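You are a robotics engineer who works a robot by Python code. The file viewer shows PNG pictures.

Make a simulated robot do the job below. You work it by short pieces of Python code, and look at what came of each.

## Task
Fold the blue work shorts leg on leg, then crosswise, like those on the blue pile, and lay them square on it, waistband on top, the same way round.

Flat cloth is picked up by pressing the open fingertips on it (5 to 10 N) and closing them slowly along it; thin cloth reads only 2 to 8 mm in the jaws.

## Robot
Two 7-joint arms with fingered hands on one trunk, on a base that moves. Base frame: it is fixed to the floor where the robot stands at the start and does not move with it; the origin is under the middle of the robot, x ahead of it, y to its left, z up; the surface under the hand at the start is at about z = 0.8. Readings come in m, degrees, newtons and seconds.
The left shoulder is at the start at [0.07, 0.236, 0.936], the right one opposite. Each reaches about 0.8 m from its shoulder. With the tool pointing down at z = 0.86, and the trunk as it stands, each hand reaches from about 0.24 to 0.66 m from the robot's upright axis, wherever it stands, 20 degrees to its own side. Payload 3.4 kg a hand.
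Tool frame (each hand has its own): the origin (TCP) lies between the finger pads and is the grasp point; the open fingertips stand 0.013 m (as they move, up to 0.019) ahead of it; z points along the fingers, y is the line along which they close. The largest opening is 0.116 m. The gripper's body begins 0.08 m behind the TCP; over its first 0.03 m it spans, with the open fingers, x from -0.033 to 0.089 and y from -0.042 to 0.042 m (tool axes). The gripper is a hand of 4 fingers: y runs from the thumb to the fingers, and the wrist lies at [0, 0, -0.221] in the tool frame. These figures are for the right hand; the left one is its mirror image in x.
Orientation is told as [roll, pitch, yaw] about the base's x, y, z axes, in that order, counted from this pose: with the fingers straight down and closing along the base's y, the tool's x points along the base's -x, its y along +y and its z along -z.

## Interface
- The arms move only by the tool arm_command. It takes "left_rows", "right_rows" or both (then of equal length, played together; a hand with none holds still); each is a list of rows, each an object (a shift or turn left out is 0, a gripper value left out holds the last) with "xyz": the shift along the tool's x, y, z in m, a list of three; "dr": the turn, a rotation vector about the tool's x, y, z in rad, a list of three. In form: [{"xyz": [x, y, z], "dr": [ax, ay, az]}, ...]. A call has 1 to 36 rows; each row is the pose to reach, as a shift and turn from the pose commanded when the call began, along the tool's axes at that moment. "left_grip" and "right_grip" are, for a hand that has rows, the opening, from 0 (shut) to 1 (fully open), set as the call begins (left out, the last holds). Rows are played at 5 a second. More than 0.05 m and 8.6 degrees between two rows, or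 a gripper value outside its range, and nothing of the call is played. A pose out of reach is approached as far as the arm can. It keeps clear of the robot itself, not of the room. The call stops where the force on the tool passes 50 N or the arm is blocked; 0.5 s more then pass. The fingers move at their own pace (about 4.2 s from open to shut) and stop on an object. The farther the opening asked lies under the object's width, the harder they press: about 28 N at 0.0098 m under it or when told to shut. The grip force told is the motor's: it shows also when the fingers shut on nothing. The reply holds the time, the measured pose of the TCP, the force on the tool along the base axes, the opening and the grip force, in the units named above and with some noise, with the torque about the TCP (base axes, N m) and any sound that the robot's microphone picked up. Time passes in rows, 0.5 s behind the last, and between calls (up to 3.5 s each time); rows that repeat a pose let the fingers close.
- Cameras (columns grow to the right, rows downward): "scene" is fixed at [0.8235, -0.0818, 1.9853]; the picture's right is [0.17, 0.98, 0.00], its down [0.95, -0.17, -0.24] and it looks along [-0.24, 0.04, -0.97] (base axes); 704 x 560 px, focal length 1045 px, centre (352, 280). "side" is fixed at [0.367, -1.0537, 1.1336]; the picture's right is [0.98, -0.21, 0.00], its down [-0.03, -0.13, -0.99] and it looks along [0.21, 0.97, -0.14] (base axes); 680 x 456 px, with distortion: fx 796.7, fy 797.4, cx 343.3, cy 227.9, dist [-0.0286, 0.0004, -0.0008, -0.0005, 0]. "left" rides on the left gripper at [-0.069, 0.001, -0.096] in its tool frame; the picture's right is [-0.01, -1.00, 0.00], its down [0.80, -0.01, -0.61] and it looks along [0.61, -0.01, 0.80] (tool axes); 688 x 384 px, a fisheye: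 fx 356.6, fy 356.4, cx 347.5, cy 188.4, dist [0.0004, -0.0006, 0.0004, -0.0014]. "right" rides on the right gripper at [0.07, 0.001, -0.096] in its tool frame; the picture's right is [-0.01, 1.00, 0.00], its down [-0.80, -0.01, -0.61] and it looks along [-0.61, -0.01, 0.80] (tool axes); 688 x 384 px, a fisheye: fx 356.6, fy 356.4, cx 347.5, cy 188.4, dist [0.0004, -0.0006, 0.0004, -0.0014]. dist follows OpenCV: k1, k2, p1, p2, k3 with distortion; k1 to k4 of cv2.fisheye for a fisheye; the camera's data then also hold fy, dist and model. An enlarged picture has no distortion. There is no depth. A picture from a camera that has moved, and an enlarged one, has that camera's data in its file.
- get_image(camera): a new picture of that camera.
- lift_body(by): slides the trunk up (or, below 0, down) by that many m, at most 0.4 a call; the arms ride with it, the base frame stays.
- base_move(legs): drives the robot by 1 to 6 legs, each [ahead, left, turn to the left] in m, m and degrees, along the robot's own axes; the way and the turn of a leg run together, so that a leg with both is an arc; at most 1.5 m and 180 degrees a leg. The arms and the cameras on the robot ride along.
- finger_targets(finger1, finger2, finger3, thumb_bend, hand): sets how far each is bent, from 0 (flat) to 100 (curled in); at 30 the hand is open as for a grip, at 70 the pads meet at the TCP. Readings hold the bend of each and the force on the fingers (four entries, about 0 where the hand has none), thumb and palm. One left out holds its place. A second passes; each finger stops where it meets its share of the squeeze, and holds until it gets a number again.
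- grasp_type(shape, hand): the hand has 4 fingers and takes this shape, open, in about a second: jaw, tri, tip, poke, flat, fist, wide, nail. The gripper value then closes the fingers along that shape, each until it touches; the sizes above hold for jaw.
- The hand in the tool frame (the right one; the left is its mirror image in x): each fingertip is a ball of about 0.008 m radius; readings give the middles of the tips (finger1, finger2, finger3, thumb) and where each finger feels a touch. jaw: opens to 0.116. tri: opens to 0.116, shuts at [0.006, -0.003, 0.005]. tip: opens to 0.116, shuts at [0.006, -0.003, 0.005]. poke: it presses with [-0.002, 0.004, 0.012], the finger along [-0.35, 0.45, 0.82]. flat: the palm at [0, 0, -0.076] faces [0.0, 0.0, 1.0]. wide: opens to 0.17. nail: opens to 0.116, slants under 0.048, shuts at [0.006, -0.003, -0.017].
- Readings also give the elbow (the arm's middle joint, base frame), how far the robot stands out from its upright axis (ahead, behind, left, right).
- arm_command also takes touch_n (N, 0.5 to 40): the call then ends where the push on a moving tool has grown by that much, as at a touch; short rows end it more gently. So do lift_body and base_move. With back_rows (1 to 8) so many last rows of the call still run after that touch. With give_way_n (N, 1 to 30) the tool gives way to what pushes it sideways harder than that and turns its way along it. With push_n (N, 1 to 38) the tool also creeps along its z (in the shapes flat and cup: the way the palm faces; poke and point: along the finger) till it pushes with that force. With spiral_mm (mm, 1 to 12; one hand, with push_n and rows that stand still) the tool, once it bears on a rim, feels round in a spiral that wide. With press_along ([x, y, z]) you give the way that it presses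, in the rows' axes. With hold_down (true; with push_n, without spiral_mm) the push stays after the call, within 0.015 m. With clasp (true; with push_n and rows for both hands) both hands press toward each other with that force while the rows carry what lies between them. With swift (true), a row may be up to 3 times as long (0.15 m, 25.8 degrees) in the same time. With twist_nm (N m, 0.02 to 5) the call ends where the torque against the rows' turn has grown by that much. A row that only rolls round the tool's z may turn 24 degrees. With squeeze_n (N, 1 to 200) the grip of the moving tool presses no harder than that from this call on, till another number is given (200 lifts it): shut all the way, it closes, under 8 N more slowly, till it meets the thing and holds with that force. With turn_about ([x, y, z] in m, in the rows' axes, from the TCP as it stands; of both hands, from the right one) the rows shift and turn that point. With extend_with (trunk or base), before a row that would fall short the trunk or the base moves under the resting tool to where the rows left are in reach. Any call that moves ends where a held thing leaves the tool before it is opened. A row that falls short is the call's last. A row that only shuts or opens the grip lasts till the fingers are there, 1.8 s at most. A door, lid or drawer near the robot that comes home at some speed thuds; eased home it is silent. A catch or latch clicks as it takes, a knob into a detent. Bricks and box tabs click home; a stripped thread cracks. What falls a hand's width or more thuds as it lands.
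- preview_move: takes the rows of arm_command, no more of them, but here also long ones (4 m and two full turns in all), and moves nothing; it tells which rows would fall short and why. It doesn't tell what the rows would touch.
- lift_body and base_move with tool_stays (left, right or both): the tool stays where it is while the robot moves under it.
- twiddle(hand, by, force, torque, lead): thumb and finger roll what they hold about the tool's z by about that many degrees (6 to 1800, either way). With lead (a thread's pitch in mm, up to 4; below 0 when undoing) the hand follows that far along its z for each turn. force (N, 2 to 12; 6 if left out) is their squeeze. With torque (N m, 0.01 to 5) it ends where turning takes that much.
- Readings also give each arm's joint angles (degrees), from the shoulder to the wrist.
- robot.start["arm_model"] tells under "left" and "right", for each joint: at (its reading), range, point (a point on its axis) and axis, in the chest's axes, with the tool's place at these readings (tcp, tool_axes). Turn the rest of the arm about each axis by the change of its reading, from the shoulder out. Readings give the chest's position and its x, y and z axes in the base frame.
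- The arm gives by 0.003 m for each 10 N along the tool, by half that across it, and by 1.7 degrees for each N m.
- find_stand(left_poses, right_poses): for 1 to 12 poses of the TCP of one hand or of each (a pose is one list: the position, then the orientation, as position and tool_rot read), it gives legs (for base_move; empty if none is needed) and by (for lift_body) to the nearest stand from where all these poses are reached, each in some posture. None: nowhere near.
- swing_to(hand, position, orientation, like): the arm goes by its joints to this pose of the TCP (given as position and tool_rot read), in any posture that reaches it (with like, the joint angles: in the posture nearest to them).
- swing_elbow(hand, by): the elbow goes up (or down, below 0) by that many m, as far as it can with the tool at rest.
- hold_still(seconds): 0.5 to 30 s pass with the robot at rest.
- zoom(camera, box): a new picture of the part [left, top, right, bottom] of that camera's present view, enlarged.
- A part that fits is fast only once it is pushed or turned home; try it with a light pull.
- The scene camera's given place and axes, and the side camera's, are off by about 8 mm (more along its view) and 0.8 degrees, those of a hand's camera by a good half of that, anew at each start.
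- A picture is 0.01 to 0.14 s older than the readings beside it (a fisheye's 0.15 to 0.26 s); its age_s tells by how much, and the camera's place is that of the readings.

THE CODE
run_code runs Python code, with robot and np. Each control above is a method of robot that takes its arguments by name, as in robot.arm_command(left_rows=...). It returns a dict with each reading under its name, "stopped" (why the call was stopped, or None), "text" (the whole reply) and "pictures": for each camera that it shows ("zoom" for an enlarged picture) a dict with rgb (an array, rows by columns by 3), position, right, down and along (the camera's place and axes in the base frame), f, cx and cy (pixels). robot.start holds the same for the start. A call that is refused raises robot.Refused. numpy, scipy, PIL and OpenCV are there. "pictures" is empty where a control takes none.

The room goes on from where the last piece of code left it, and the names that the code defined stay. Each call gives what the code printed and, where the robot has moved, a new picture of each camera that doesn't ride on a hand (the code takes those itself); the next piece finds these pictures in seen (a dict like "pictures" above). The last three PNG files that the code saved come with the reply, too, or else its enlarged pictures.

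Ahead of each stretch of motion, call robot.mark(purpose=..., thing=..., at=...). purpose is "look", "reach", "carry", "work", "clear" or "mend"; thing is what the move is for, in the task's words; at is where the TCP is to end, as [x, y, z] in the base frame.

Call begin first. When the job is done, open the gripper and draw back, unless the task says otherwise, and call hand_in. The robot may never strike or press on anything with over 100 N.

Request:
begin()

```text
The code runs in /workdir/runs/start0.
t: 0.0
left_position: [0.4589, 0.1625, 1.0604]
left_tool_rot: [0.0, 0.2, 0.1]
left_ft_force: [0.0, 0.0, 0.0]
left_moment: [0.0, 0.0, 0.0]
left_opening: 0.1159
left_grasp_force: 0.1
left_shape: jaw
left_bend: [30.0, 30.0, 30.0, 30.0]
left_finger forces: [0.0, 0.0, 0.0, 0.0, 0.0, 0.0]
left_fingertips: [[-0.0184, 0.0658, 0.0053], [0.0194, 0.0657, 0.0048], [0.0197, -0.0663, 0.0044], [-0.0194, -0.0658, 0.0052]]
left_joint angles: [153.9, 16.3, -133.5, 62.0, -31.0, 107.4, -59.5]
left_elbow: [0.206, 0.293, 1.169]
right_position: [0.4354, -0.188, 1.1099]
right_tool_rot: [0.0, 0.0, 0.0]
right_ft_force: [0.0, 0.0, 0.0]
right_moment: [0.0, 0.0, 0.0]
right_opening: 0.1159
right_grasp_force: 0.2
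right_shape: jaw
right_bend: [30.0, 30.0, 30.0, 30.0]
right_finger forces: [0.1, 0.1, 0.0, 0.0, 0.1, 0.1]
right_fingertips: [[0.0193, 0.066, 0.0044], [-0.0183, 0.0665, 0.005], [-0.0192, -0.066, 0.0053], [0.0192, -0.066, 0.005]]
right_joint angles: [158.8, 14.5, -138.6, 54.8, 152.7, -115.1, -65.3]
right_elbow: [0.187, -0.286, 1.18]
trunk travel left (down, up): [-0.443, 0.497]
robot x, y, heading: [-0.0009, -0.0007, -0.0]
stands out: [0.56, 0.26, 0.37, 0.36]
chest position: [0.0023, 0.0, 0.9363]
chest axes: [[1.0, 0.0, -0.0024], [0.0, 1.0, 0.0], [0.0024, 0.0, 1.0]]
at 0 s; pictures: scene, side
```

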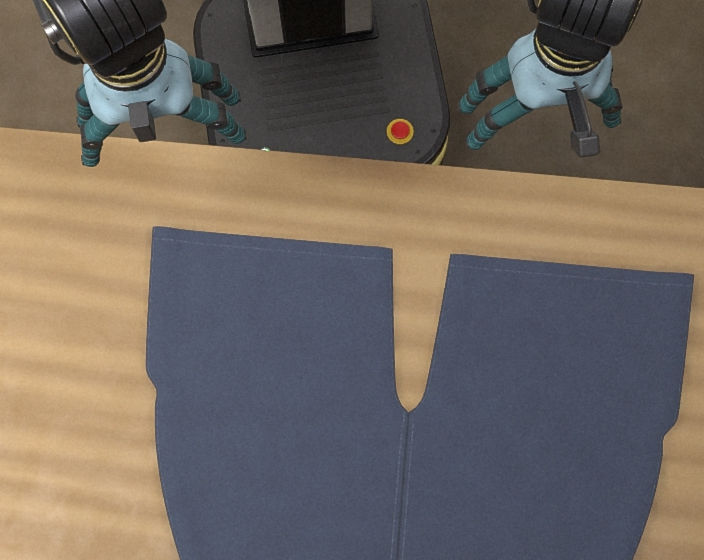

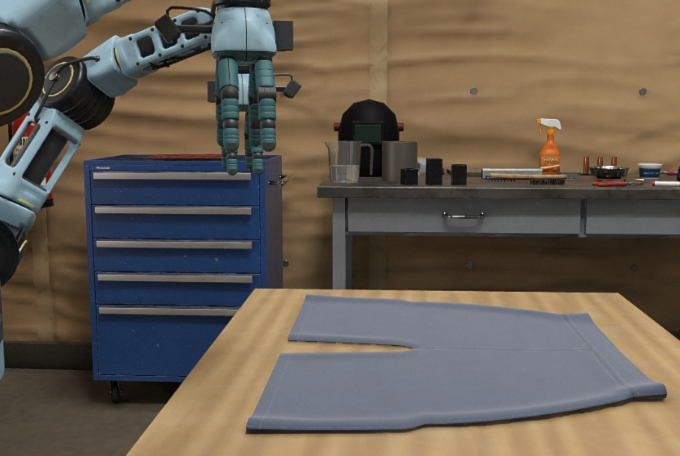

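```python
from PIL import Image
import os
print(robot.start.keys())
print(robot.start['arm_model'])
def save(p,name):
    Image.fromarray(np.asarray(p['rgb']).astype(np.uint8)).save(name)
L=robot.get_image(camera='left'); R=robot.get_image(camera='right')
print(L.keys()); print(L['pictures']['left'].keys())
for k,v in L['pictures']['left'].items():
    if k!='rgb': print(k,v)
save(L['pictures']['left'],'l0.png'); save(R['pictures']['right'],'r0.png')
for c in ['scene','side']:
    print({k:v for k,v in robot.start['pictures'][c].items() if k!='rgb'})
```

```text
dict_keys(['stopped', 'text', 't', 'left_position', 'left_tool_rot', 'left_ft_force', 'left_moment', 'left_opening', 'left_grasp_force', 'left_shape', 'left_bend', 'left_finger forces', 'left_fingertips', 'left_joint angles', 'left_elbow', 'right_position', 'right_tool_rot', 'right_ft_force', 'right_moment', 'right_opening', 'right_grasp_force', 'right_shape', 'right_bend', 'right_finger forces', 'right_fingertips', 'right_joint angles', 'right_elbow', 'trunk travel left (down, up)', 'robot x, y, heading', 'stands out', 'chest position', 'chest axes', 'pictures', 'arm_model'])
{'left': {'at': [153.93, 16.31, -133.46, 62.02, -31.03, 107.42, -59.49], 'range': [[-66.0, 170.0], [-23.0, 147.0], [-147.0, 147.0], [2.0, 144.0], [-164.0, 164.0], [-115.0, 115.0], [-172.0, 172.0]], 'point': [[0.0677, 0.1692, 0.0002], [0.0677, 0.2361, 0.0002], [0.1022, 0.2592, 0.0711], [0.2028, 0.293, 0.233], [0.2837, 0.2625, 0.2856], [0.4533, 0.1627, 0.3478], [0.4534, 0.1627, 0.2928]], 'axis': [[0.0, -1.0, 0.0], [-0.8993, 0.0, 0.4372], [-0.4196, -0.2808, -0.8632], [0.5683, 0.6602, -0.4911], [-0.8219, 0.4835, -0.3012], [0.5069, 0.862, 0.0005], [-0.0019, 0.0006, 1.0]], 'slides': [False, False, False, False, False, False, False], 'tcp': [0.4538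, 0.1626, 0.1264], 'tool_axes': [[-1.0, -0.0008, -0.0019], [-0.0008, 1.0, -0.0006], [0.0019, -0.0006, -1.0]]}, 'right': {'at': [158.84, 14.54, -138.56, 54.76, 152.68, -115.15, -65.33], 'range': [[-66.0, 170.0], [-23.0, 147.0], [-147.0, 147.0], [2.0, 144.0], [-164.0, 164.0], [-115.0, 115.0], [-172.0, 172.0]], 'point': [[0.0677, -0.1692, 0.0003], [0.0677, -0.2361, 0.0003], [0.0962, -0.2566, 0.0744], [0.1844, -0.2863, 0.2441], [0.2597, -0.266, 0.3088], [0.429, -0.1879, 0.3972], [0.4293, -0.1879, 0.3422]], 'axis': [[0.0, -1.0, 0.0], [0.9335, 0.0, -0.3587], [0.3472, -0.2509, 0.9036], [-0.5503, 0.7257, 0.413], [0.8205, 0.3785, 0.4284], [0.418, -0.9084, 0.002], [0.0043, -0.0002, -1.0]], 'slides': [False, False, False, False, False, False, False], 'tcp': [0.43, -0.188, 0.1758], 'tool_axes': [[-1.0, -0.0007, -0.0043], [-0.0007, 1.0, -0.0002], [0.0043, -0.0002, -1.0]]}}
dict_keys(['stopped', 'text', 'taken', 'pictures'])
dict_keys(['position', 'right', 'down', 'along', 'f', 'cx', 'cy', 'fy', 'dist', 'model', 'age_s', 'rgb'])
position [0.5297 0.1643 1.1564]
right [ 0.0088 -1.      0.0014]
down [-0.7934 -0.0062  0.6086]
along [-0.6086 -0.0064 -0.7935]
f 356.6
cx 347.5
cy 188.4
fy 356.4
dist [ 0.0004 -0.0006  0.0004 -0.0014]
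model fisheye
age_s 0.195
{'position': array([ 0.8235, -0.0818,  1.9853]), 'right': array([0.1749, 0.9846, 0.    ]), 'down': array([ 0.955 , -0.1696, -0.2431]), 'along': array([-0.2394,  0.0425, -0.97  ]), 'f': 1045.0, 'cx': 352.0, 'cy': 280.0, 'age_s': 0.035}
{'position': array([ 0.367 , -1.0537,  1.1336]), 'right': array([ 0.9782, -0.2074,  0.    ]), 'down': array([-0.0284, -0.134 , -0.9906]), 'along': array([ 0.2055,  0.969 , -0.137 ]), 'f': 796.7, 'cx': 343.3, 'cy': 227.9, 'fy': 797.4, 'dist': array([-0.0286,  0.0004, -0.0008, -0.0005,  0.    ]), 'model': 'radial', 'age_s': 0.034}
at 0 s; pictures: l0.png, r0.png
```

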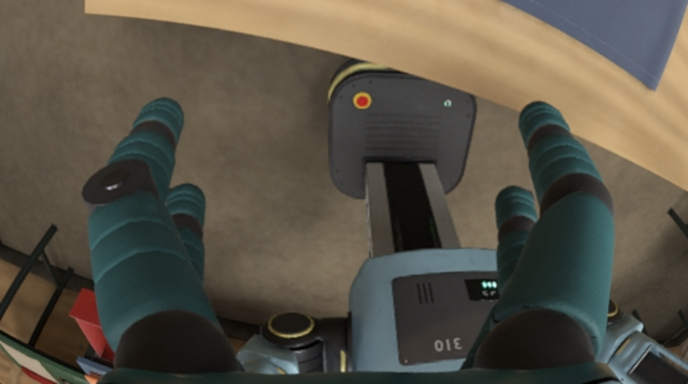

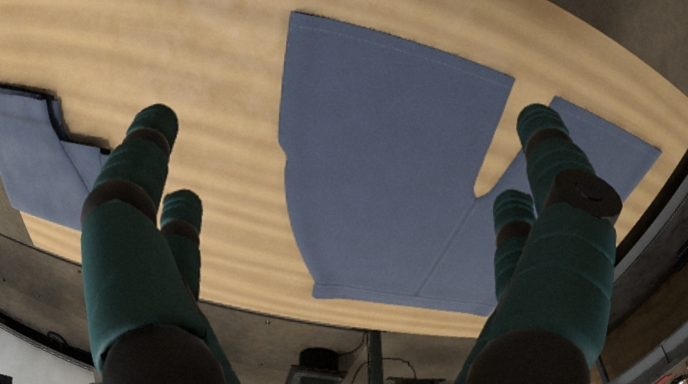

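```python
z=robot.zoom(camera='right',box=[0,40,220,280])
print(z['text'])
p=z['pictures']['zoom']; print({k:v for k,v in p.items() if k!='rgb'}, p['rgb'].shape)
save(p,'z1.png')
z2=robot.zoom(camera='side',box=[220,260,680,456]); save(z2['pictures']['zoom'],'z2.png')
z3=robot.zoom(camera='right',box=[250,0,680,340]); save(z3['pictures']['zoom'],'z3.png')
print({k:v for k,v in R['pictures']['right'].items() if k!='rgb'})
```

```text
1.52 times; it has an f, cx and cy of its own
{'position': array([ 0.3655, -0.1874,  1.2051]), 'right': array([ 9.6e-03,  1.0e+00, -8.0e-04]), 'down': array([ 0.7948, -0.0071,  0.6068]), 'along': array([ 0.6068, -0.0065, -0.7948]), 'f': 540.3, 'cx': 890.2, 'cy': 424.6, 'age_s': 0.182} (688, 688, 3)
{'position': array([ 0.3655, -0.1874,  1.2051]), 'right': array([ 9.6e-03,  1.0e+00, -8.0e-04]), 'down': array([ 0.7948, -0.0071,  0.6068]), 'along': array([ 0.6068, -0.0065, -0.7948]), 'f': 356.6, 'cx': 347.5, 'cy': 188.4, 'fy': 356.4, 'dist': array([ 0.0004, -0.0006,  0.0004, -0.0014]), 'model': 'fisheye', 'age_s': 0.182}
at 0 s; pictures: z1.png, z2.png, z3.png
```

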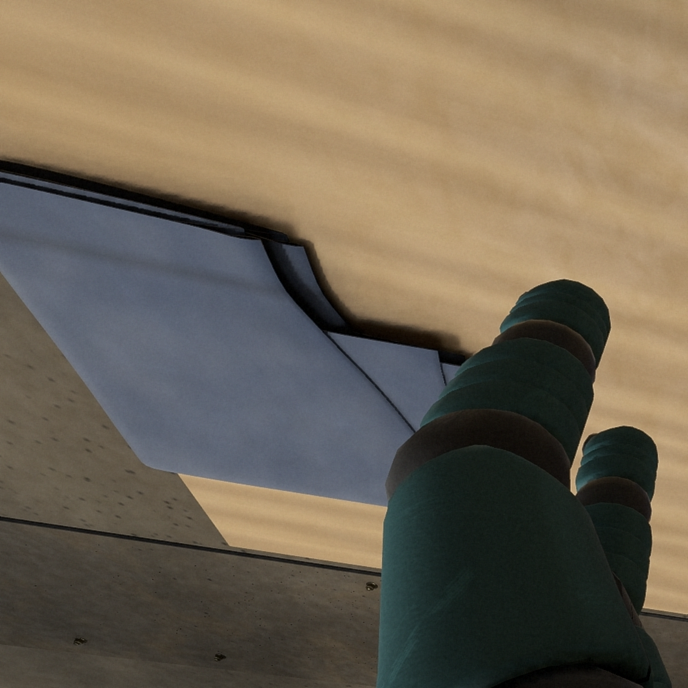

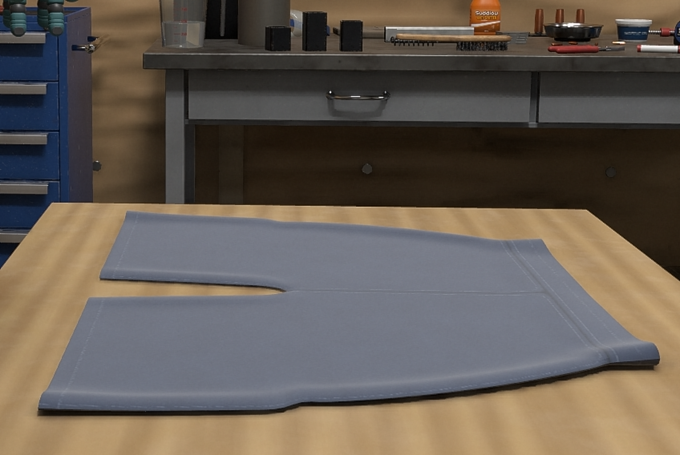

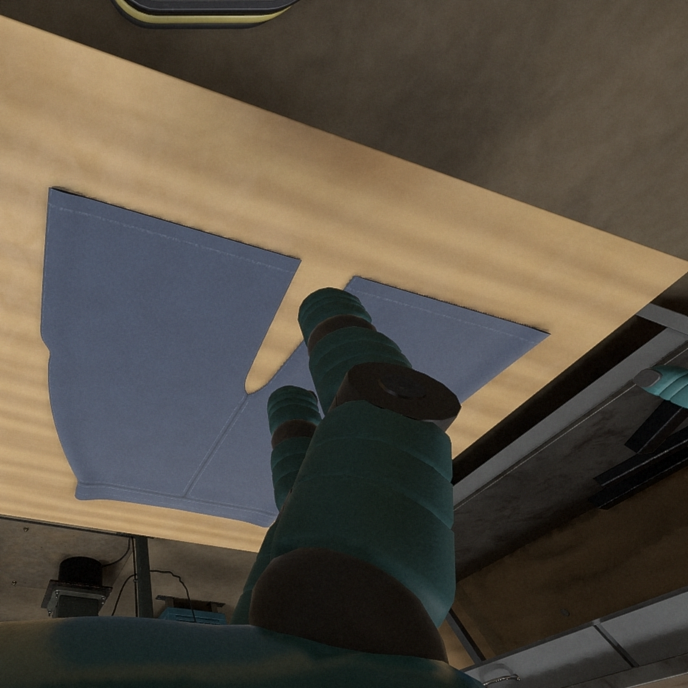

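```python
import cv2
def proj(p,P):
    P=np.asarray(P,float)
    d=P-np.asarray(p['position'])
    x=d@np.asarray(p['right']); y=d@np.asarray(p['down']); z=d@np.asarray(p['along'])
    f=p['f']; fy=p.get('fy',f); m=p.get('model')
    if m=='fisheye':
        r=np.hypot(x,y); th=np.arctan2(r,z); k=p['dist']
        thd=th*(1+k[0]*th**2+k[1]*th**4+k[2]*th**6+k[3]*th**8)
        s=thd/np.maximum(r,1e-9); u=f*x*s+p['cx']; v=fy*y*s+p['cy']
        bad=th>1.5
    else:
        zz=np.where(z>1e-3,z,1e-3)
        a=x/zz;b=y/zz
        if m=='radial':
            k=p['dist']; r2=a*a+b*b; rad=1+k[0]*r2+k[1]*r2*r2+k[4]*r2**3
            a,b=a*rad+2*k[2]*a*b+k[3]*(r2+2*a*a), b*rad+k[2]*(r2+2*b*b)+2*k[3]*a*b
            bad=(z<1e-3)|(r2>2)
        else: bad=z<1e-3
        u=f*a+p['cx']; v=fy*b+p['cy']
    u=np.where(bad,-1e4,u); v=np.where(bad,-1e4,v)
    return u,v
def ray(p,u,v):
    f=p['f']; fy=p.get('fy',f); m=p.get('model')
    a=(u-p['cx'])/f; b=(v-p['cy'])/fy
    if m=='fisheye':
        thd=np.hypot(a,b); th=thd; k=p['dist']
        for i in range(10): th=thd/(1+k[0]*th**2+k[1]*th**4+k[2]*th**6+k[3]*th**8)
        s=np.sin(th)/max(thd,1e-9); c=np.array([a*s,b*s,np.cos(th)])
    elif m=='radial':
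        K=np.array([[f,0,p['cx']],[0,fy,p['cy']],[0,0,1]])
        q=cv2.undistortPoints(np.array([[[u,v]]],float),K,np.array(p['dist']))[0,0]; c=np.array([q[0],q[1],1])
    else: c=np.array([a,b,1])
    d=c[0]*np.asarray(p['right'])+c[1]*np.asarray(p['down'])+c[2]*np.asarray(p['along'])
    return d/np.linalg.norm(d)
def hit(p,u,v,z=0.8):
    d=ray(p,u,v); o=np.asarray(p['position']); return o+d*(z-o[2])/d[2]
def ortho(p,xr=(0.3,1.3),yr=(-1.2,0.6),z=0.8,res=0.002,grid=0.1,name=None,gain=1.0):
    # image: up=+x, left=+y
    xs=np.arange(xr[1],xr[0],-res); ys=np.arange(yr[1],yr[0],-res)
    X,Y=np.meshgrid(xs,ys,indexing='ij')
    P=np.stack([X,Y,np.full_like(X,z)],-1)
    u,v=proj(p,P)
    im=cv2.remap(np.asarray(p['rgb']).astype(np.uint8),u.astype(np.float32),v.astype(np.float32),cv2.INTER_LINEAR)
    im=np.clip(im.astype(float)*gain,0,255).astype(np.uint8)
    if grid:
        ov=im.copy()
        for gx in np.arange(np.ceil(xr[0]/grid)*grid,xr[1],grid):
            r=int(round((xr[1]-gx)/res)); cv2.line(ov,(0,r),(im.shape[1],r),(255,255,255),1); cv2.putText(im,'%.2f'%gx,(0,r-2),0,0.4,(255,255,0),1); cv2.putText(ov,'%.2f'%gx,(0,r-2),0,0.4,(255,255,0),1)
        for gy in np.arange(np.ceil(yr[0]/grid)*grid,yr[1],grid):
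            c=int(round((yr[1]-gy)/res)); cv2.line(ov,(c,0),(c,im.shape[0]),(255,255,255),1); cv2.putText(im,'%.2f'%gy,(c+2,12),0,0.4,(255,255,0),1); cv2.putText(ov,'%.2f'%gy,(c+2,12),0,0.4,(255,255,0),1)
        im=cv2.addWeighted(im,0.7,ov,0.3,0)
    if name: Image.fromarray(im).save(name)
    return im
S0=robot.start['pictures']['scene']; D0=robot.start['pictures']['side']; R0=R['pictures']['right']; L0=L['pictures']['left']
ortho(S0,name='o1.png');ortho(R0,name='o2.png');ortho(D0,name='o3.png')
for uv in [(153,227),(392,248),(451,254),(693,274),(408,411),(147,372),(678,424),(0,127),(703,187)]:
    print(uv,hit(S0,*uv).round(4))
```

```text
(153, 227) [ 0.426  -0.2506  0.8   ]
(392, 248) [0.5009 0.0233 0.8   ]
(451, 254) [0.5203 0.0903 0.8   ]
(693, 274) [0.5937 0.3646 0.8   ]
(408, 411) [0.6928 0.0059 0.8   ]
(147, 372) [ 0.5968 -0.2798  0.8   ]
(678, 424) [0.7606 0.3036 0.8   ]
(0, 127) [ 0.2677 -0.4171  0.8   ]
(703, 187) [0.4915 0.4035 0.8   ]
at 0 s; pictures: o1.png, o2.png, o3.png
```

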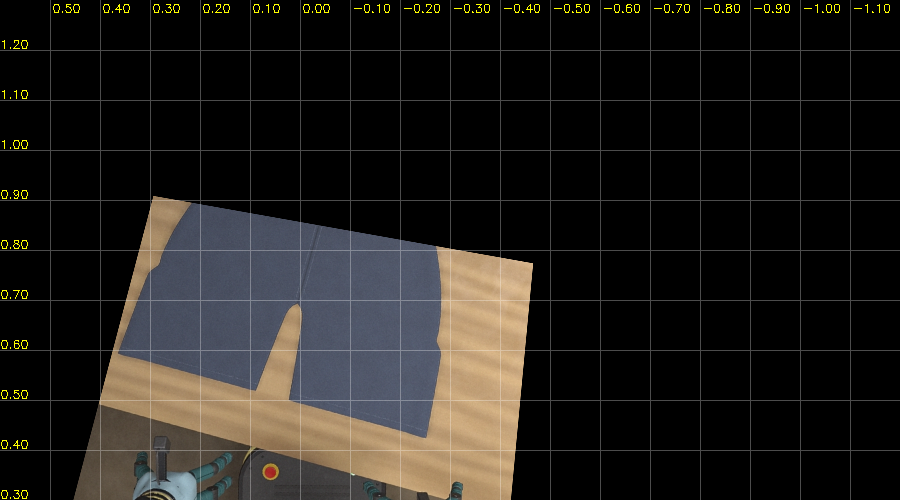

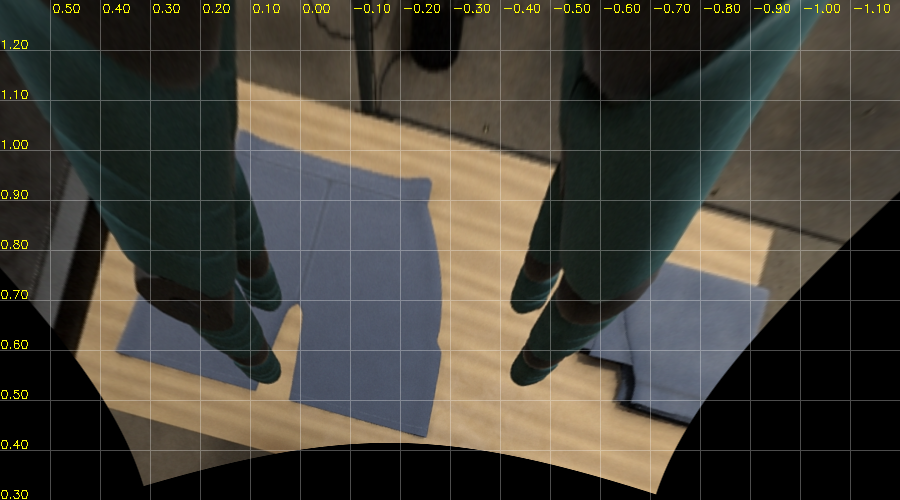

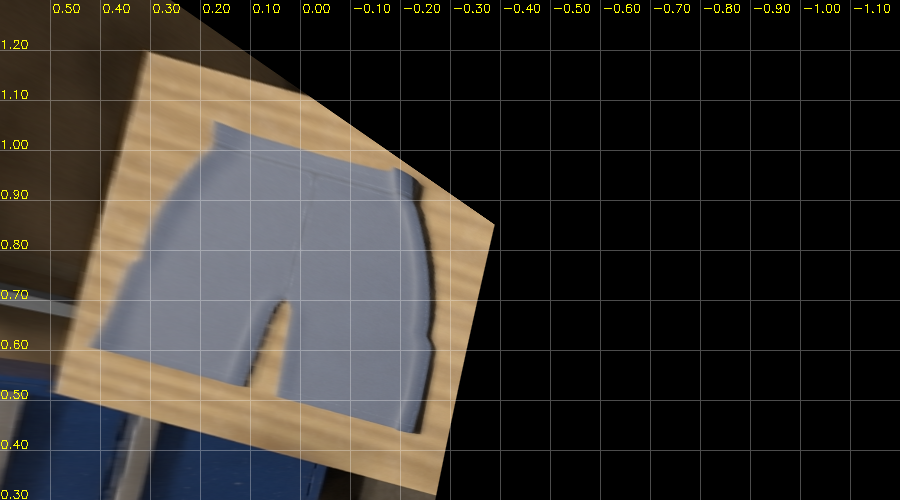

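```python
z=robot.zoom(camera='right',box=[0,70,120,190]); Z1=z['pictures']['zoom']; print(z['text'])
im=np.clip((Z1['rgb']/255.)**0.7*255,0,255).astype(np.uint8); Image.fromarray(im).save('z1.png')
z=robot.zoom(camera='right',box=[0,150,120,270]); Z2=z['pictures']['zoom']; print(z['text'])
im=np.clip((Z2['rgb']/255.)**0.7*255,0,255).astype(np.uint8); Image.fromarray(im).save('z2.png')
z=robot.zoom(camera='right',box=[270,230,430,330]); Z3=z['pictures']['zoom']; print(z['text'])
im=np.clip((Z3['rgb']/255.)**0.7*255,0,255).astype(np.uint8); Image.fromarray(im).save('z3.png')
```

```text
2.30 times; it has an f, cx and cy of its own
2.47 times; it has an f, cx and cy of its own
3.99 times; it has an f, cx and cy of its own
at 0 s; pictures: z1.png, z2.png, z3.png
```

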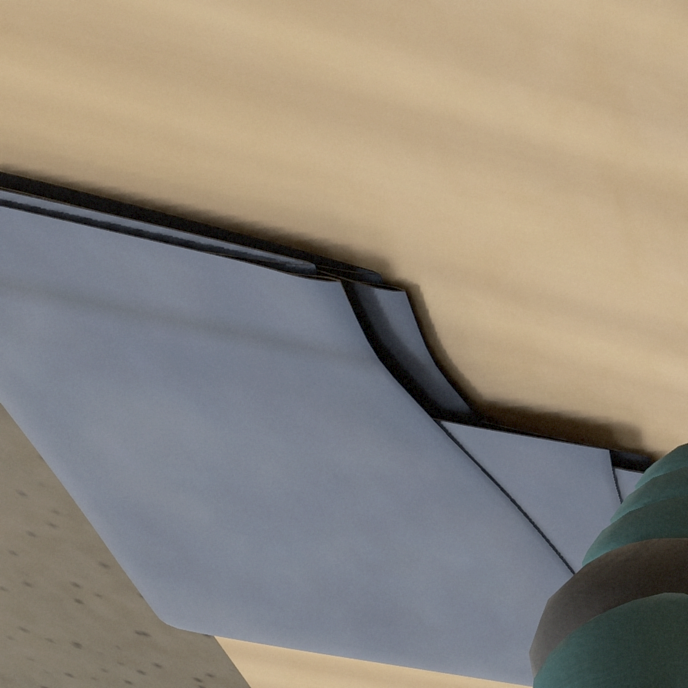

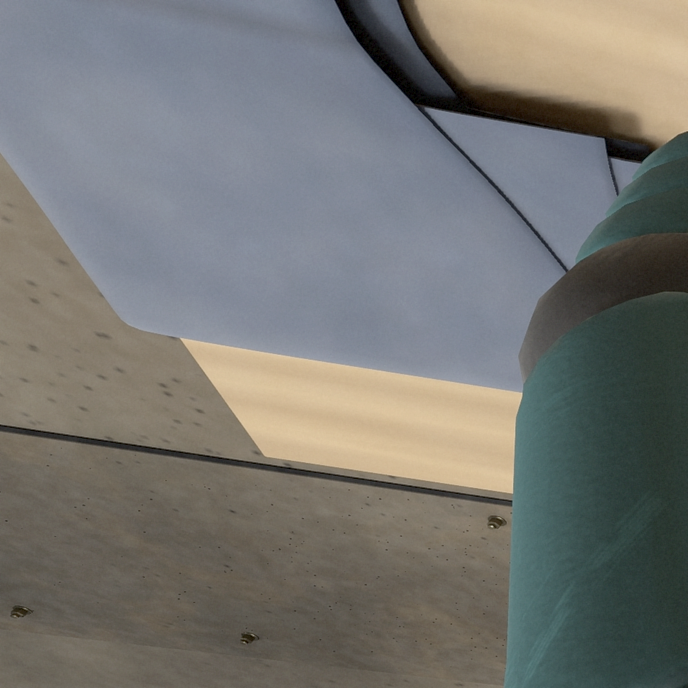

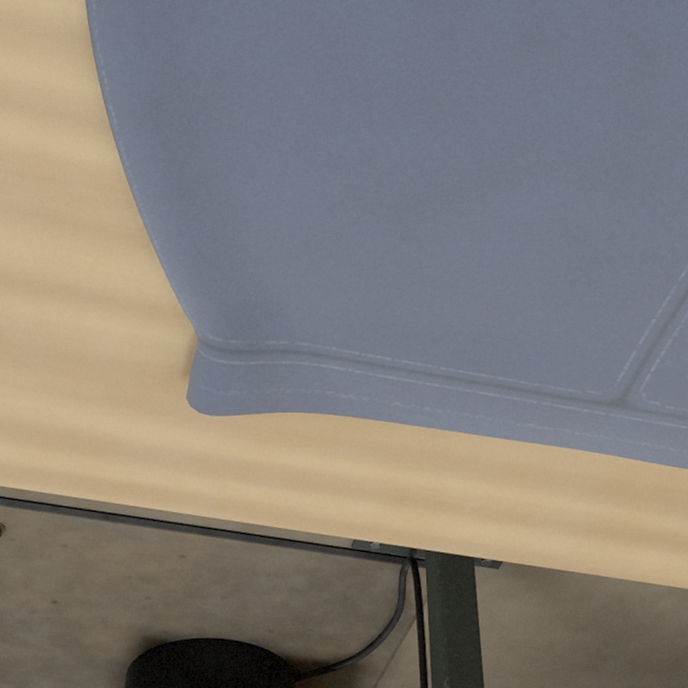

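```python
z=robot.zoom(camera='left',box=[280,20,560,384]); Z=z['pictures']['zoom']
im=np.clip((Z['rgb']/255.)**0.7*255,0,255).astype(np.uint8); Image.fromarray(im).save('z1.png')
z=robot.zoom(camera='side',box=[0,100,300,456]); Z=z['pictures']['zoom']
im=np.clip((Z['rgb']/255.)**0.7*255,0,255).astype(np.uint8); Image.fromarray(im).save('z2.png')
z=robot.zoom(camera='scene',box=[150,0,500,220]); Z=z['pictures']['zoom']
im=np.clip((Z['rgb']/255.)**0.7*255,0,255).astype(np.uint8); Image.fromarray(im).save('z3.png')
def tri(obs):
    A=np.zeros((3,3));b=np.zeros(3)
    for p,u,v in obs:
        d=ray(p,u,v);o=np.asarray(p['position']);M=np.eye(3)-np.outer(d,d);A+=M;b+=M@o
    X=np.linalg.solve(A,b)
    res=[np.linalg.norm(np.cross(ray(p,u,v),X-np.asarray(p['position']))) for p,u,v in obs]
    return X.round(4),np.round(res,4)
print('estop',tri([(S0,400,131),(L0,362,101)]))
print('col corner L',tri([(S0,378,38),(L0,364,163)]))
print('col corner R',tri([(S0,252,56),(L0,438,163)]))
print('hem R outer',tri([(S0,153,227),(R0,291,12),(D0,246,431),(L0,655,90)]))
print('hem R inner',tri([(S0,392,248),(R0,515,78),(D0,280,354)]))
print('hem L outer',tri([(S0,693,274),(R0,661,151),(D0,306,295)]))
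print('crotch',tri([(S0,408,411),(R0,477,197),(D0,413,348)]))
```

```text
estop (array([0.1555, 0.1215, 0.2889]), array([0.0014, 0.0014]))
col corner L (array([0.0036, 0.1113, 0.3514]), array([0.0046, 0.0046]))
col corner R (array([-0.0263, -0.1084,  0.3007]), array([0.004, 0.004]))
hem R outer (array([ 0.4297, -0.25  ,  0.8068]), array([0.0014, 0.0033, 0.003 , 0.0016]))
hem R inner (array([0.5021, 0.0221, 0.8045]), array([0.0008, 0.0029, 0.0027]))
hem L outer (array([0.5951, 0.3603, 0.8088]), array([0.001 , 0.0039, 0.0033]))
crotch (array([0.6924, 0.0053, 0.8055]), array([0.001 , 0.003 , 0.0024]))
at 0 s; pictures: z1.png, z2.png, z3.png
```

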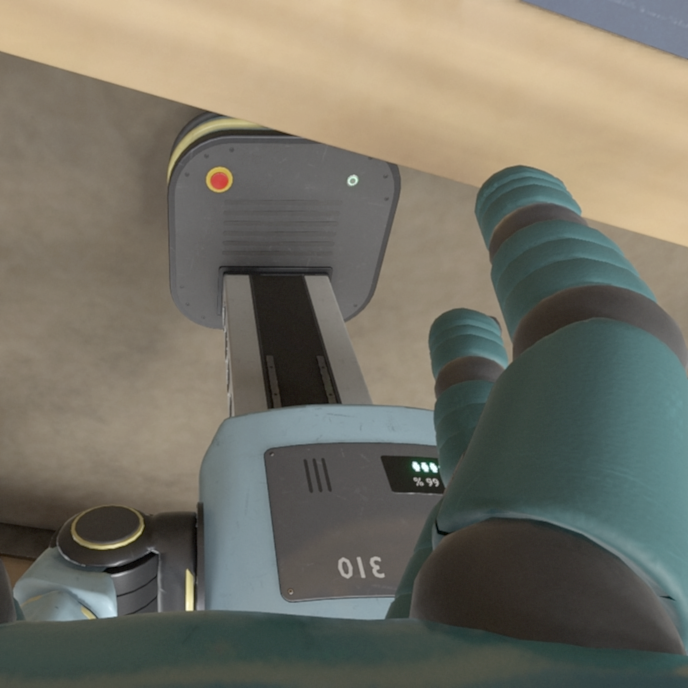

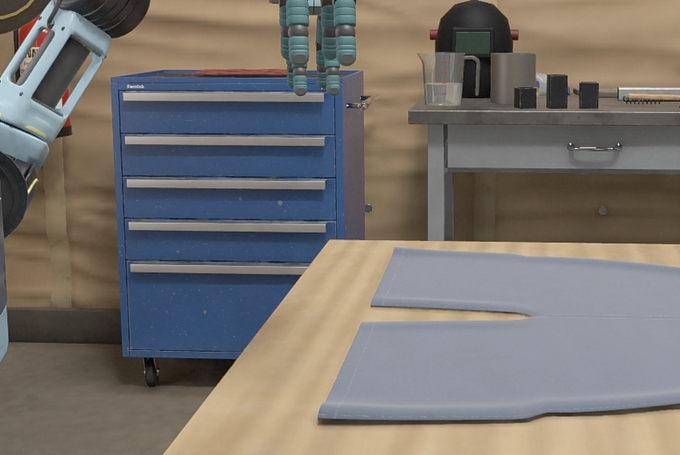

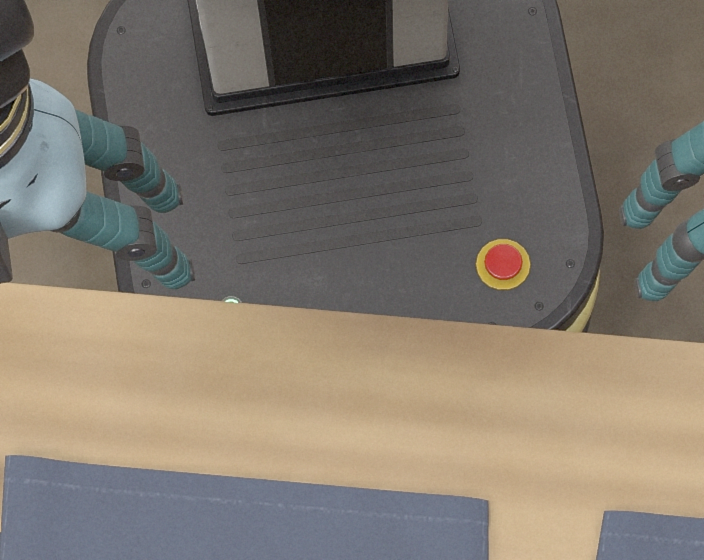

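```python
TH=np.radians(-15.25)
U=np.array([np.cos(TH),np.sin(TH),0]); V=np.array([-np.sin(TH),np.cos(TH),0]); W=np.array([0,0,1.])
RT=np.stack([U,V,W],1)
def T2B(p): return RT@np.asarray(p,float)
def B2T(p): return RT.T@np.asarray(p,float)
def hitT(p,u,v,z=0.8): return B2T(hit(p,u,v,z)).round(4)
def orthoT(p,ur=(0.3,1.15),vr=(-0.8,0.7),z=0.8,res=0.002,grid=0.1,name=None,gam=1.0):
    xs=np.arange(ur[1],ur[0],-res); ys=np.arange(vr[1],vr[0],-res)
    X,Y=np.meshgrid(xs,ys,indexing='ij')
    P=np.stack([X,Y,np.full_like(X,z)],-1)@RT.T
    u,v=proj(p,P)
    im=cv2.remap(np.asarray(p['rgb']).astype(np.uint8),u.astype(np.float32),v.astype(np.float32),cv2.INTER_LINEAR)
    im=np.clip((im/255.)**gam*255,0,255).astype(np.uint8)
    if grid:
        ov=im.copy()
        for gx in np.arange(np.ceil(ur[0]/grid)*grid,ur[1],grid):
            r=int(round((ur[1]-gx)/res)); cv2.line(ov,(0,r),(im.shape[1],r),(255,255,255),1)
            for I in (im,ov): cv2.putText(I,'%.2f'%gx,(0,r-2),0,0.4,(255,255,0),1)
        for gy in np.arange(np.ceil(vr[0]/grid)*grid,vr[1],grid):
            c=int(round((vr[1]-gy)/res)); cv2.line(ov,(c,0),(c,im.shape[0]),(255,255,255),1)
            for I in (im,ov): cv2.putText(I,'%.2f'%gy,(c+2,12),0,0.4,(255,255,0),1)
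        im=cv2.addWeighted(im,0.75,ov,0.25,0)
    if name: Image.fromarray(im).save(name)
    return im
orthoT(R0,z=0.806,name='o1.png',res=0.0015,gam=0.8)
a=orthoT(Z1,ur=(0.55,1.1),vr=(-0.8,-0.3),z=0.84,res=0.001,grid=0.05,gam=0.7)
b=orthoT(Z1,ur=(0.55,1.1),vr=(-0.8,-0.3),z=0.80,res=0.001,grid=0.05,gam=0.7)
Image.fromarray(np.hstack([a,b])).save('o2.png')
orthoT(S0,ur=(0.3,0.9),vr=(-0.25,0.6),z=0.806,name='o3.png',res=0.001,grid=0.05)
print('table far right corner',hitT(Z2,265,457), 'right edge',hitT(Z2,181,339),'far edge',hitT(Z2,510,491), hitT(Z3,0,487), hitT(Z3,687,587))
print('waist right corner',hitT(Z3,190,403,0.815),hitT(Z3,205,414,0.82),'waist centre seam',hitT(Z3,628,402,0.808),hitT(Z3,600,455,0.808))
print('table front left',hitT(L0,85,13), 'side cam table corners',hitT(D0,254,289),hitT(D0,618,293))
for z in (0.82,0.84,0.86):
    print(z,'wb corner',hitT(Z1,340,281,z),'hem corner',hitT(Z1,610,450,z),'far right',hitT(Z1,170,627,z),'right edge',hitT(Z1,0,403,z),'wb edge',hitT(Z1,0,207,z))
```

```text
table far right corner [ 1.0618 -0.691   0.8   ] right edge [ 0.946  -0.6898  0.8   ] far edge [ 1.0598 -0.5363  0.8   ] [ 1.0672 -0.0827  0.8   ] [1.0679 0.2877 0.8   ]
waist right corner [ 0.9534 -0.0073  0.815 ] [ 9.526e-01 -1.000e-04  8.200e-01] waist centre seam [0.911  0.1892 0.808 ] [0.9537 0.192  0.808 ]
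table front left [0.367  0.5806 0.8   ] side cam table corners [0.3681 0.6026 0.8   ] [1.074  0.6043 0.8   ]
0.82 wb corner [ 0.6401 -0.4857  0.82  ] hem corner [ 0.7068 -0.3846  0.82  ] far right [ 0.9166 -0.6831  0.82  ] right edge [ 0.7565 -0.6824  0.82  ] wb edge [ 0.6409 -0.618   0.82  ]
0.84 wb corner [ 0.6277 -0.4649  0.84  ] hem corner [ 0.691  -0.3691  0.84  ] far right [ 0.8899 -0.652   0.84  ] right edge [ 0.7381 -0.6514  0.84  ] wb edge [ 0.6284 -0.5903  0.84  ]
0.86 wb corner [ 0.6153 -0.4441  0.86  ] hem corner [ 0.6751 -0.3535  0.86  ] far right [ 0.8631 -0.6209  0.86  ] right edge [ 0.7197 -0.6203  0.86  ] wb edge [ 0.616  -0.5626  0.86  ]
at 0 s; pictures: o1.png, o2.png, o3.png
```

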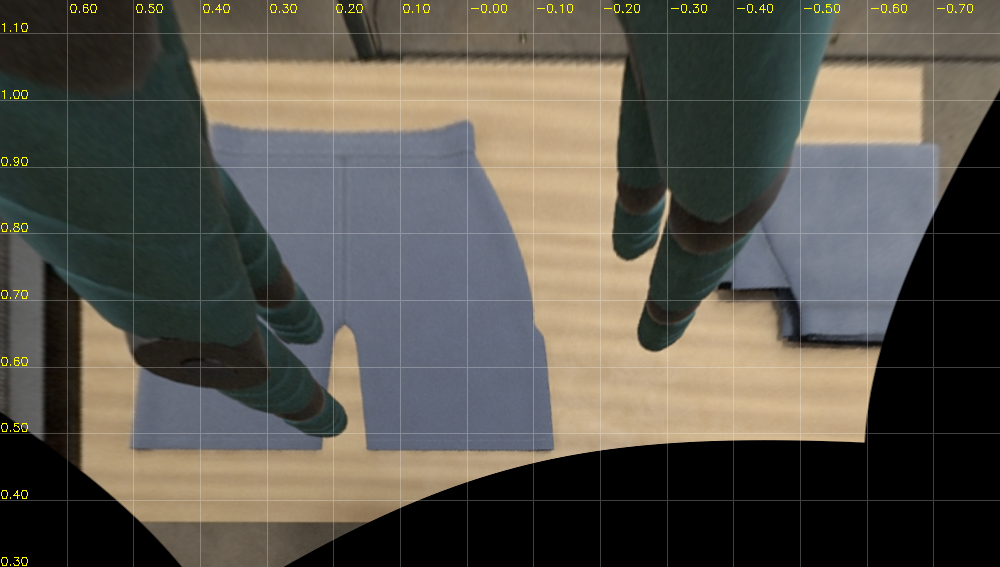

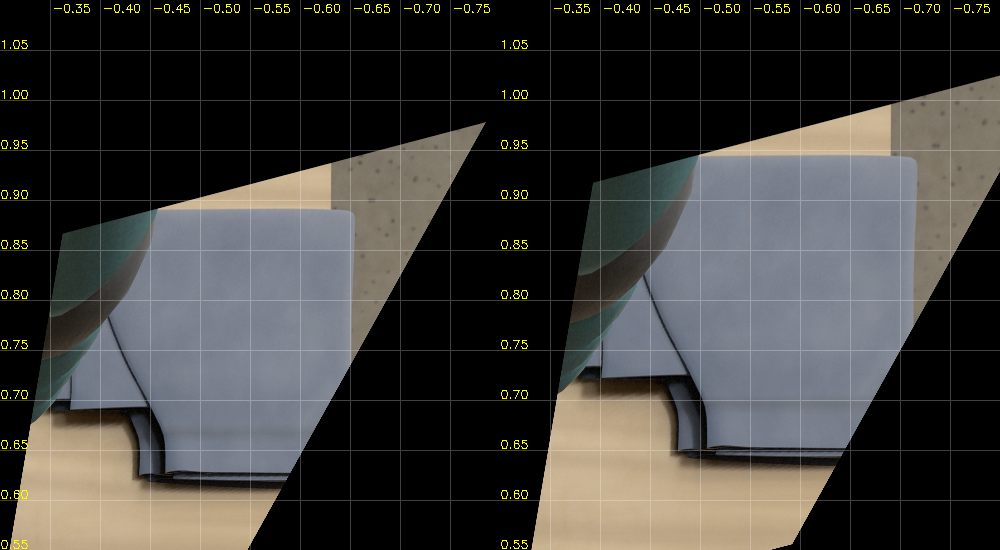

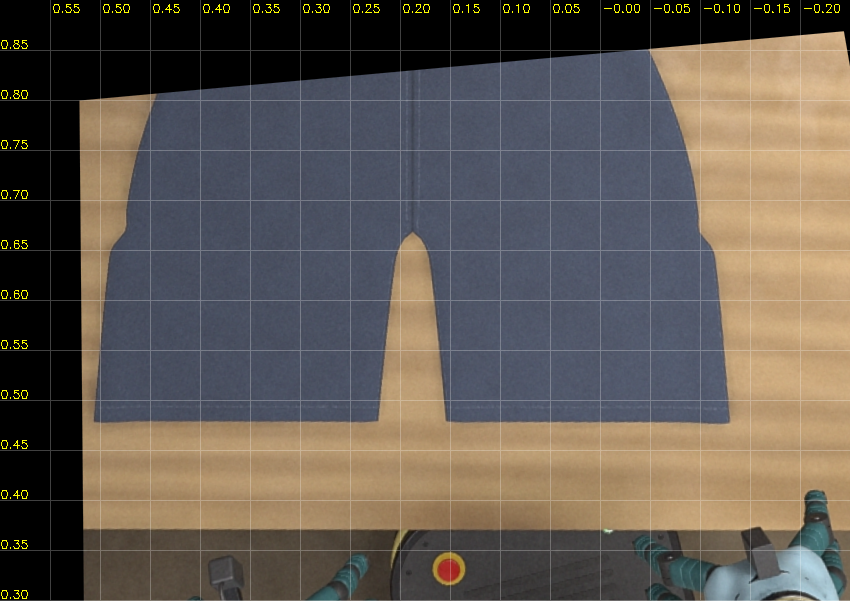

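```python
from scipy.spatial.transform import Rotation as Rot
from scipy.optimize import least_squares
AM=robot.start['arm_model']
def fk(side,q):
    m=AM[side]; Rm=np.eye(3); t=np.zeros(3); pts=[]
    for i in range(7):
        a=np.array(m['axis'][i]); a=a/np.linalg.norm(a); p=np.array(m['point'][i])
        pts.append(Rm@p+t)
        Ri=Rot.from_rotvec(a*np.radians(q[i]-m['at'][i])).as_matrix()
        t=Rm@(p-Ri@p)+t; Rm=Rm@Ri
    return Rm@np.array(m['tcp'])+t, Rm@np.array(m['tool_axes']).T, pts
R_DOWN=np.diag([-1.,1,-1])
def rpy2R(r): return Rot.from_euler('xyz',r,degrees=True).as_matrix()@R_DOWN
def R2rpy(Rm): return Rot.from_matrix(Rm@R_DOWN.T).as_euler('xyz',degrees=True)
def Rz(d): return Rot.from_euler('z',d,degrees=True).as_matrix()
def Rx(d): return Rot.from_euler('x',d,degrees=True).as_matrix()
def Ry(d): return Rot.from_euler('y',d,degrees=True).as_matrix()
def toolT(yaw=0,roll=0,pitch=0):
    # in table axes: yaw first, then tilt about u (roll) and v (pitch)
    return Ry(pitch)@Rx(roll)@Rz(yaw)@R_DOWN
def ik(side,pos,Rm,q0,w=0.002):
    lo,hi=np.array(AM[side]['range']).T
    mid=(lo+hi)/2
    def f(q):
        p,Rq,_=fk(side,q)
        mar=np.maximum(0,15-np.minimum(q-lo,hi-q))
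        return np.r_[(p-pos)*10,Rot.from_matrix(Rq@Rm.T).as_rotvec()*3,w*np.radians(q-q0),mar*0.0008]
    s=least_squares(f,np.clip(q0,lo+.1,hi-.1),bounds=(lo,hi),x_scale=30)
    p,Rq,pts=fk(side,s.x)
    return s.x,np.linalg.norm(p-pos),np.degrees(np.linalg.norm(Rot.from_matrix(Rq@Rm.T).as_rotvec())),pts
def test(side,stand,poses,q0=None):
    u0,v0,phi,zc=stand; q=np.array(AM[side]['at']) if q0 is None else q0
    for p,Rm in poses:
        pc=Rz(-phi)@(np.array(p)-np.array([u0,v0,zc])); Rc=Rz(-phi)@Rm
        q,e,ea,pts=ik(side,pc,Rc,q)
        print(side,np.round(p,3),'chest',pc.round(2),'q',q.round(0),'err %.3f %.1f'%(e,ea),'elb',(pts[3]+[0,0,zc]).round(2))
    return q
for stand in [(0.20,-0.05,40,1.15)]:
    print(stand)
    qr=test('right',stand,[((0.8,0.01,0.95),toolT()),((0.925,0.01,0.82),toolT()),((0.925,0.08,0.93),toolT(roll=0))])
    ql=test('left',stand,[((0.5,0.0,0.95),toolT()),((0.505,-0.115,0.82),toolT()),((0.505,0.0,1.0),toolT(roll=0))])
stand=(0.20,0.30,40,1.15)
test('right',stand,[((0.925,0.3,0.93),toolT(roll=-20)),((0.925,0.37,0.84),toolT(roll=-40))],qr)
test('left',stand,[((0.505,0.38,1.0),toolT(roll=-20)),((0.505,0.49,0.84),toolT(roll=-40))],ql)
print(toolT(roll=-40)[:,2], toolT(pitch=-40)[:,2])
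```

```text
(0.2, -0.05, 40, 1.15)
right [0.8  0.01 0.95] chest [ 0.5  -0.34 -0.2 ] q [ 124.   56. -132.   92.  108.  -77.  -23.] err 0.000 0.0 elb [ 0.22 -0.45  1.23]
right [0.925 0.01  0.82 ] chest [ 0.59 -0.42 -0.33] q [  89.   34. -124.   35.  119.  -71.  -55.] err 0.000 0.0 elb [ 0.31 -0.37  1.13]
right [0.925 0.08  0.93 ] chest [ 0.64 -0.37 -0.22] q [  92.   18. -113.   12.  113.  -87.  -58.] err 0.004 0.6 elb [ 0.34 -0.3   1.15]
left [0.5  0.   0.95] chest [ 0.26 -0.15 -0.2 ] q [100. -14. -92.  94. -81.  85. -23.] err 0.000 0.0 elb [0.32 0.14 1.19]
left [ 0.505 -0.115  0.82 ] chest [ 0.19 -0.25 -0.33] q [  49.  -23.  -90.   85. -130.   97.  -26.] err 0.034 4.7 elb [0.25 0.1  0.99]
left [0.505 0.    1.   ] chest [ 0.27 -0.16 -0.15] q [106. -14. -88.  91. -74.  88. -25.] err 0.000 0.0 elb [0.32 0.14 1.22]
right [0.925 0.3   0.93 ] chest [ 0.56 -0.47 -0.22] q [ 100.   35. -124.   39.  102.  -93.  -51.] err 0.000 0.0 elb [ 0.3  -0.37  1.18]
right [0.925 0.37  0.84 ] chest [ 0.6  -0.41 -0.31] q [  81.   11. -125.   11.   94.  -95.  -50.] err 0.041 5.8 elb [ 0.33 -0.26  1.09]
left [0.505 0.38  1.   ] chest [ 0.29 -0.13 -0.15] q [ 95.   4. -84. 100. -73.  78. -34.] err 0.000 0.0 elb [0.34 0.23 1.18]
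left [0.505 0.49  0.84 ] chest [ 0.36 -0.05 -0.31] q [ 68.  25. -89.  92. -72.  67. -72.] err 0.000 0.0 elb [0.31 0.33 1.06]
[ 0.         -0.64278761 -0.76604444] [ 0.64278761  0.         -0.76604444]
at 0 s; pictures: none, as the robot has not moved
```

```python
def score(side,stand,poses,q0):
    u0,v0,phi,zc=stand; q=q0; worst=0; mar=99; lo,hi=np.array(AM[side]['range']).T; qs=[]
    for p,Rm in poses:
        pc=Rz(-phi)@(np.array(p)-np.array([u0,v0,zc])); Rc=Rz(-phi)@Rm
        q,e,ea,pts=ik(side,pc,Rc,q)
        worst=max(worst,e+ea*0.003); m=np.minimum(q-lo,hi-q); m[3]=min(m[3]-10,m[3]); mar=min(mar,m.min()); qs.append(q.round(0))
    return worst,mar,qs
qr0=np.array([100,35,-124,50,110,-80,-50.]); ql0=np.array([90,10,-90,90,-75,80,140.])
res=[]
for phi in (40,50,60,70):
  for u0 in (0.08,0.14,0.20):
    for v0 in (-0.35,-0.25,-0.15,-0.05):
        st=(u0,v0,phi,1.15)
        a=score('right',st,[((0.925,0.01,0.815),toolT())],qr0)
        b=score('left',st,[((0.505,-0.115,0.815),toolT(yaw=180))],ql0)
        if max(a[0],b[0])<0.002: print(st,'%.0f %.0f'%(a[1],b[1]),a[2],b[2])
print('end')
for phi in (30,40,50,60):
  for u0 in (0.08,0.14,0.20):
    for v0 in (0.25,0.35,0.45,0.55):
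        st=(u0,v0,phi,1.15)
        a=score('right',st,[((0.925,0.37,0.835),toolT(roll=-40))],qr0)
        b=score('left',st,[((0.505,0.49,0.835),toolT(yaw=180,roll=-40))],ql0)
        if max(a[0],b[0])<0.002: print(st,'%.0f %.0f'%(a[1],b[1]),a[2],b[2])
```

```text
end
(0.2, 0.45, 40, 1.15) 11 31 [array([  83.,   28., -132.,   23.,   97.,  -90.,  -54.])] [array([ 68.,   8., -95.,  95., -82.,  56., 129.])]
(0.2, 0.55, 40, 1.15) 15 15 [array([  91.,   49., -132.,   48.,   87.,  -86.,  -49.])] [array([ 65.,  -8., -97.,  89., -90.,  53., 140.])]
(0.2, 0.45, 50, 1.15) 15 18 [array([  92.,   53., -132.,   51.,   89.,  -89.,  -42.])] [array([ 67.,  -5., -95.,  84., -79.,  61., 121.])]
(0.2, 0.55, 50, 1.15) 15 5 [array([  97.,   70., -132.,   62.,   79.,  -87.,  -45.])] [array([ 53., -18., -91.,  79., -97.,  66., 131.])]
(0.2, 0.35, 60, 1.15) 15 14 [array([  91.,   54., -132.,   46.,   94.,  -92.,  -40.])] [array([ 67.,  -9., -91.,  69., -73.,  74., 101.])]
(0.2, 0.45, 60, 1.15) 15 6 [array([  98.,   74., -132.,   63.,   82.,  -91.,  -40.])] [array([ 59., -17., -90.,  73., -84.,  71., 114.])]
at 0 s; pictures: none, as the robot has not moved
```

```python
for yawL,q7 in ((0,-30),(180,140)):
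 print('yaw',yawL)
 for zc in (1.10,1.2):
  for phi in (20,35,50,65):
   for u0 in (0.14,0.20,0.26):
    for v0 in (-0.30,-0.22,-0.14,-0.06):
        st=(u0,v0,phi,zc)
        a=score('right',st,[((0.925,0.01,0.815),toolT())],qr0)
        if a[0]>0.002: continue
        q=ql0.copy(); q[6]=q7
        b=score('left',st,[((0.505,-0.115,0.815),toolT(yaw=yawL))],q)
        if max(a[0],b[0])<0.002: print(st,'%.0f %.0f'%(a[1],b[1]),a[2],b[2])
```

```text
yaw 0
(0.26, -0.14, 35, 1.1) 23 14 [array([  92.,   19., -119.,   35.,  115.,  -76.,  -42.])] [array([  75.,   -9.,  -94.,  107., -105.,   93.,   -9.])]
(0.26, -0.22, 50, 1.1) 25 15 [array([  96.,   34., -122.,   46.,  114.,  -74.,  -33.])] [array([ 83.,  -8., -98., 104., -98.,  85., -27.])]
(0.26, -0.14, 50, 1.1) 21 2 [array([ 104.,   52., -126.,   68.,  108.,  -71.,  -30.])] [array([  64.,  -21.,  -92.,   97., -113.,  100.,  -24.])]
(0.26, -0.3, 65, 1.1) 22 12 [array([  98.,   47., -125.,   48.,  114.,  -73.,  -30.])] [array([  76.,  -11.,  -92.,   94., -104.,   92.,  -50.])]
(0.26, -0.22, 65, 1.1) 19 2 [array([ 107.,   66., -128.,   71.,  104.,  -72.,  -25.])] [array([  65.,  -21.,  -91.,   93., -112.,   99.,  -42.])]
(0.26, -0.06, 35, 1.2) 25 3 [array([  86.,   31., -122.,   49.,  112.,  -62.,  -42.])] [array([  37.,  -20.,  -93.,   85., -141.,  101.,  -23.])]
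(0.26, -0.22, 50, 1.2) 15 15 [array([  80.,   25., -119.,   27.,  117.,  -67.,  -41.])] [array([  68.,   -8., -106.,   97., -113.,   81.,  -30.])]
(0.26, -0.14, 50, 1.2) 21 6 [array([  89.,   46., -126.,   58.,  111.,  -59.,  -34.])] [array([  39.,  -17.,  -93.,   89., -139.,  100.,  -37.])]
(0.26, -0.3, 65, 1.2) 19 13 [array([  80.,   39., -121.,   31.,  119.,  -66.,  -37.])] [array([  57.,  -10.,  -95.,   86., -122.,   89.,  -57.])]
(0.26, -0.22, 65, 1.2) 18 5 [array([  92.,   59., -129.,   61.,  111.,  -58.,  -29.])] [array([  41.,  -18.,  -92.,   85., -138.,   99.,  -55.])]
yaw 180
(0.26, -0.14, 35, 1.1) 23 5 [array([  92.,   19., -119.,   35.,  115.,  -76.,  -42.])] [array([  61.,   -9.,  -87.,  107., -116.,  105.,  167.])]
(0.26, -0.22, 50, 1.1) 25 15 [array([  96.,   34., -122.,   46.,  114.,  -74.,  -33.])] [array([ 83.,  -8., -97., 104., -98.,  86., 153.])]
(0.26, -0.14, 50, 1.1) 21 1 [array([ 104.,   52., -126.,   68.,  108.,  -71.,  -30.])] [array([  64.,  -22.,  -92.,   97., -113.,  100.,  156.])]
(0.26, -0.3, 65, 1.1) 22 12 [array([  98.,   47., -125.,   48.,  114.,  -73.,  -30.])] [array([  76.,  -11.,  -92.,   94., -104.,   92.,  130.])]
(0.26, -0.22, 65, 1.1) 19 2 [array([ 107.,   66., -128.,   71.,  104.,  -72.,  -25.])] [array([  65.,  -21.,  -91.,   93., -112.,   99.,  138.])]
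(0.26, -0.06, 35, 1.2) 25 3 [array([  86.,   31., -122.,   49.,  112.,  -62.,  -42.])] [array([  37.,  -20.,  -93.,   85., -141.,  101.,  157.])]
(0.26, -0.22, 50, 1.2) 15 15 [array([  80.,   25., -119.,   27.,  117.,  -67.,  -41.])] [array([  68.,   -8., -105.,   96., -113.,   81.,  150.])]
(0.26, -0.14, 50, 1.2) 21 6 [array([  89.,   46., -126.,   58.,  111.,  -59.,  -34.])] [array([  39.,  -17.,  -93.,   89., -139.,  100.,  143.])]
(0.26, -0.3, 65, 1.2) 19 13 [array([  80.,   39., -121.,   31.,  119.,  -66.,  -37.])] [array([  57.,  -10.,  -95.,   86., -122.,   89.,  123.])]
(0.26, -0.22, 65, 1.2) 18 5 [array([  92.,   59., -129.,   61.,  111.,  -58.,  -29.])] [array([  41.,  -18.,  -92.,   85., -138.,   99.,  125.])]
at 0 s; pictures: none, as the robot has not moved
```

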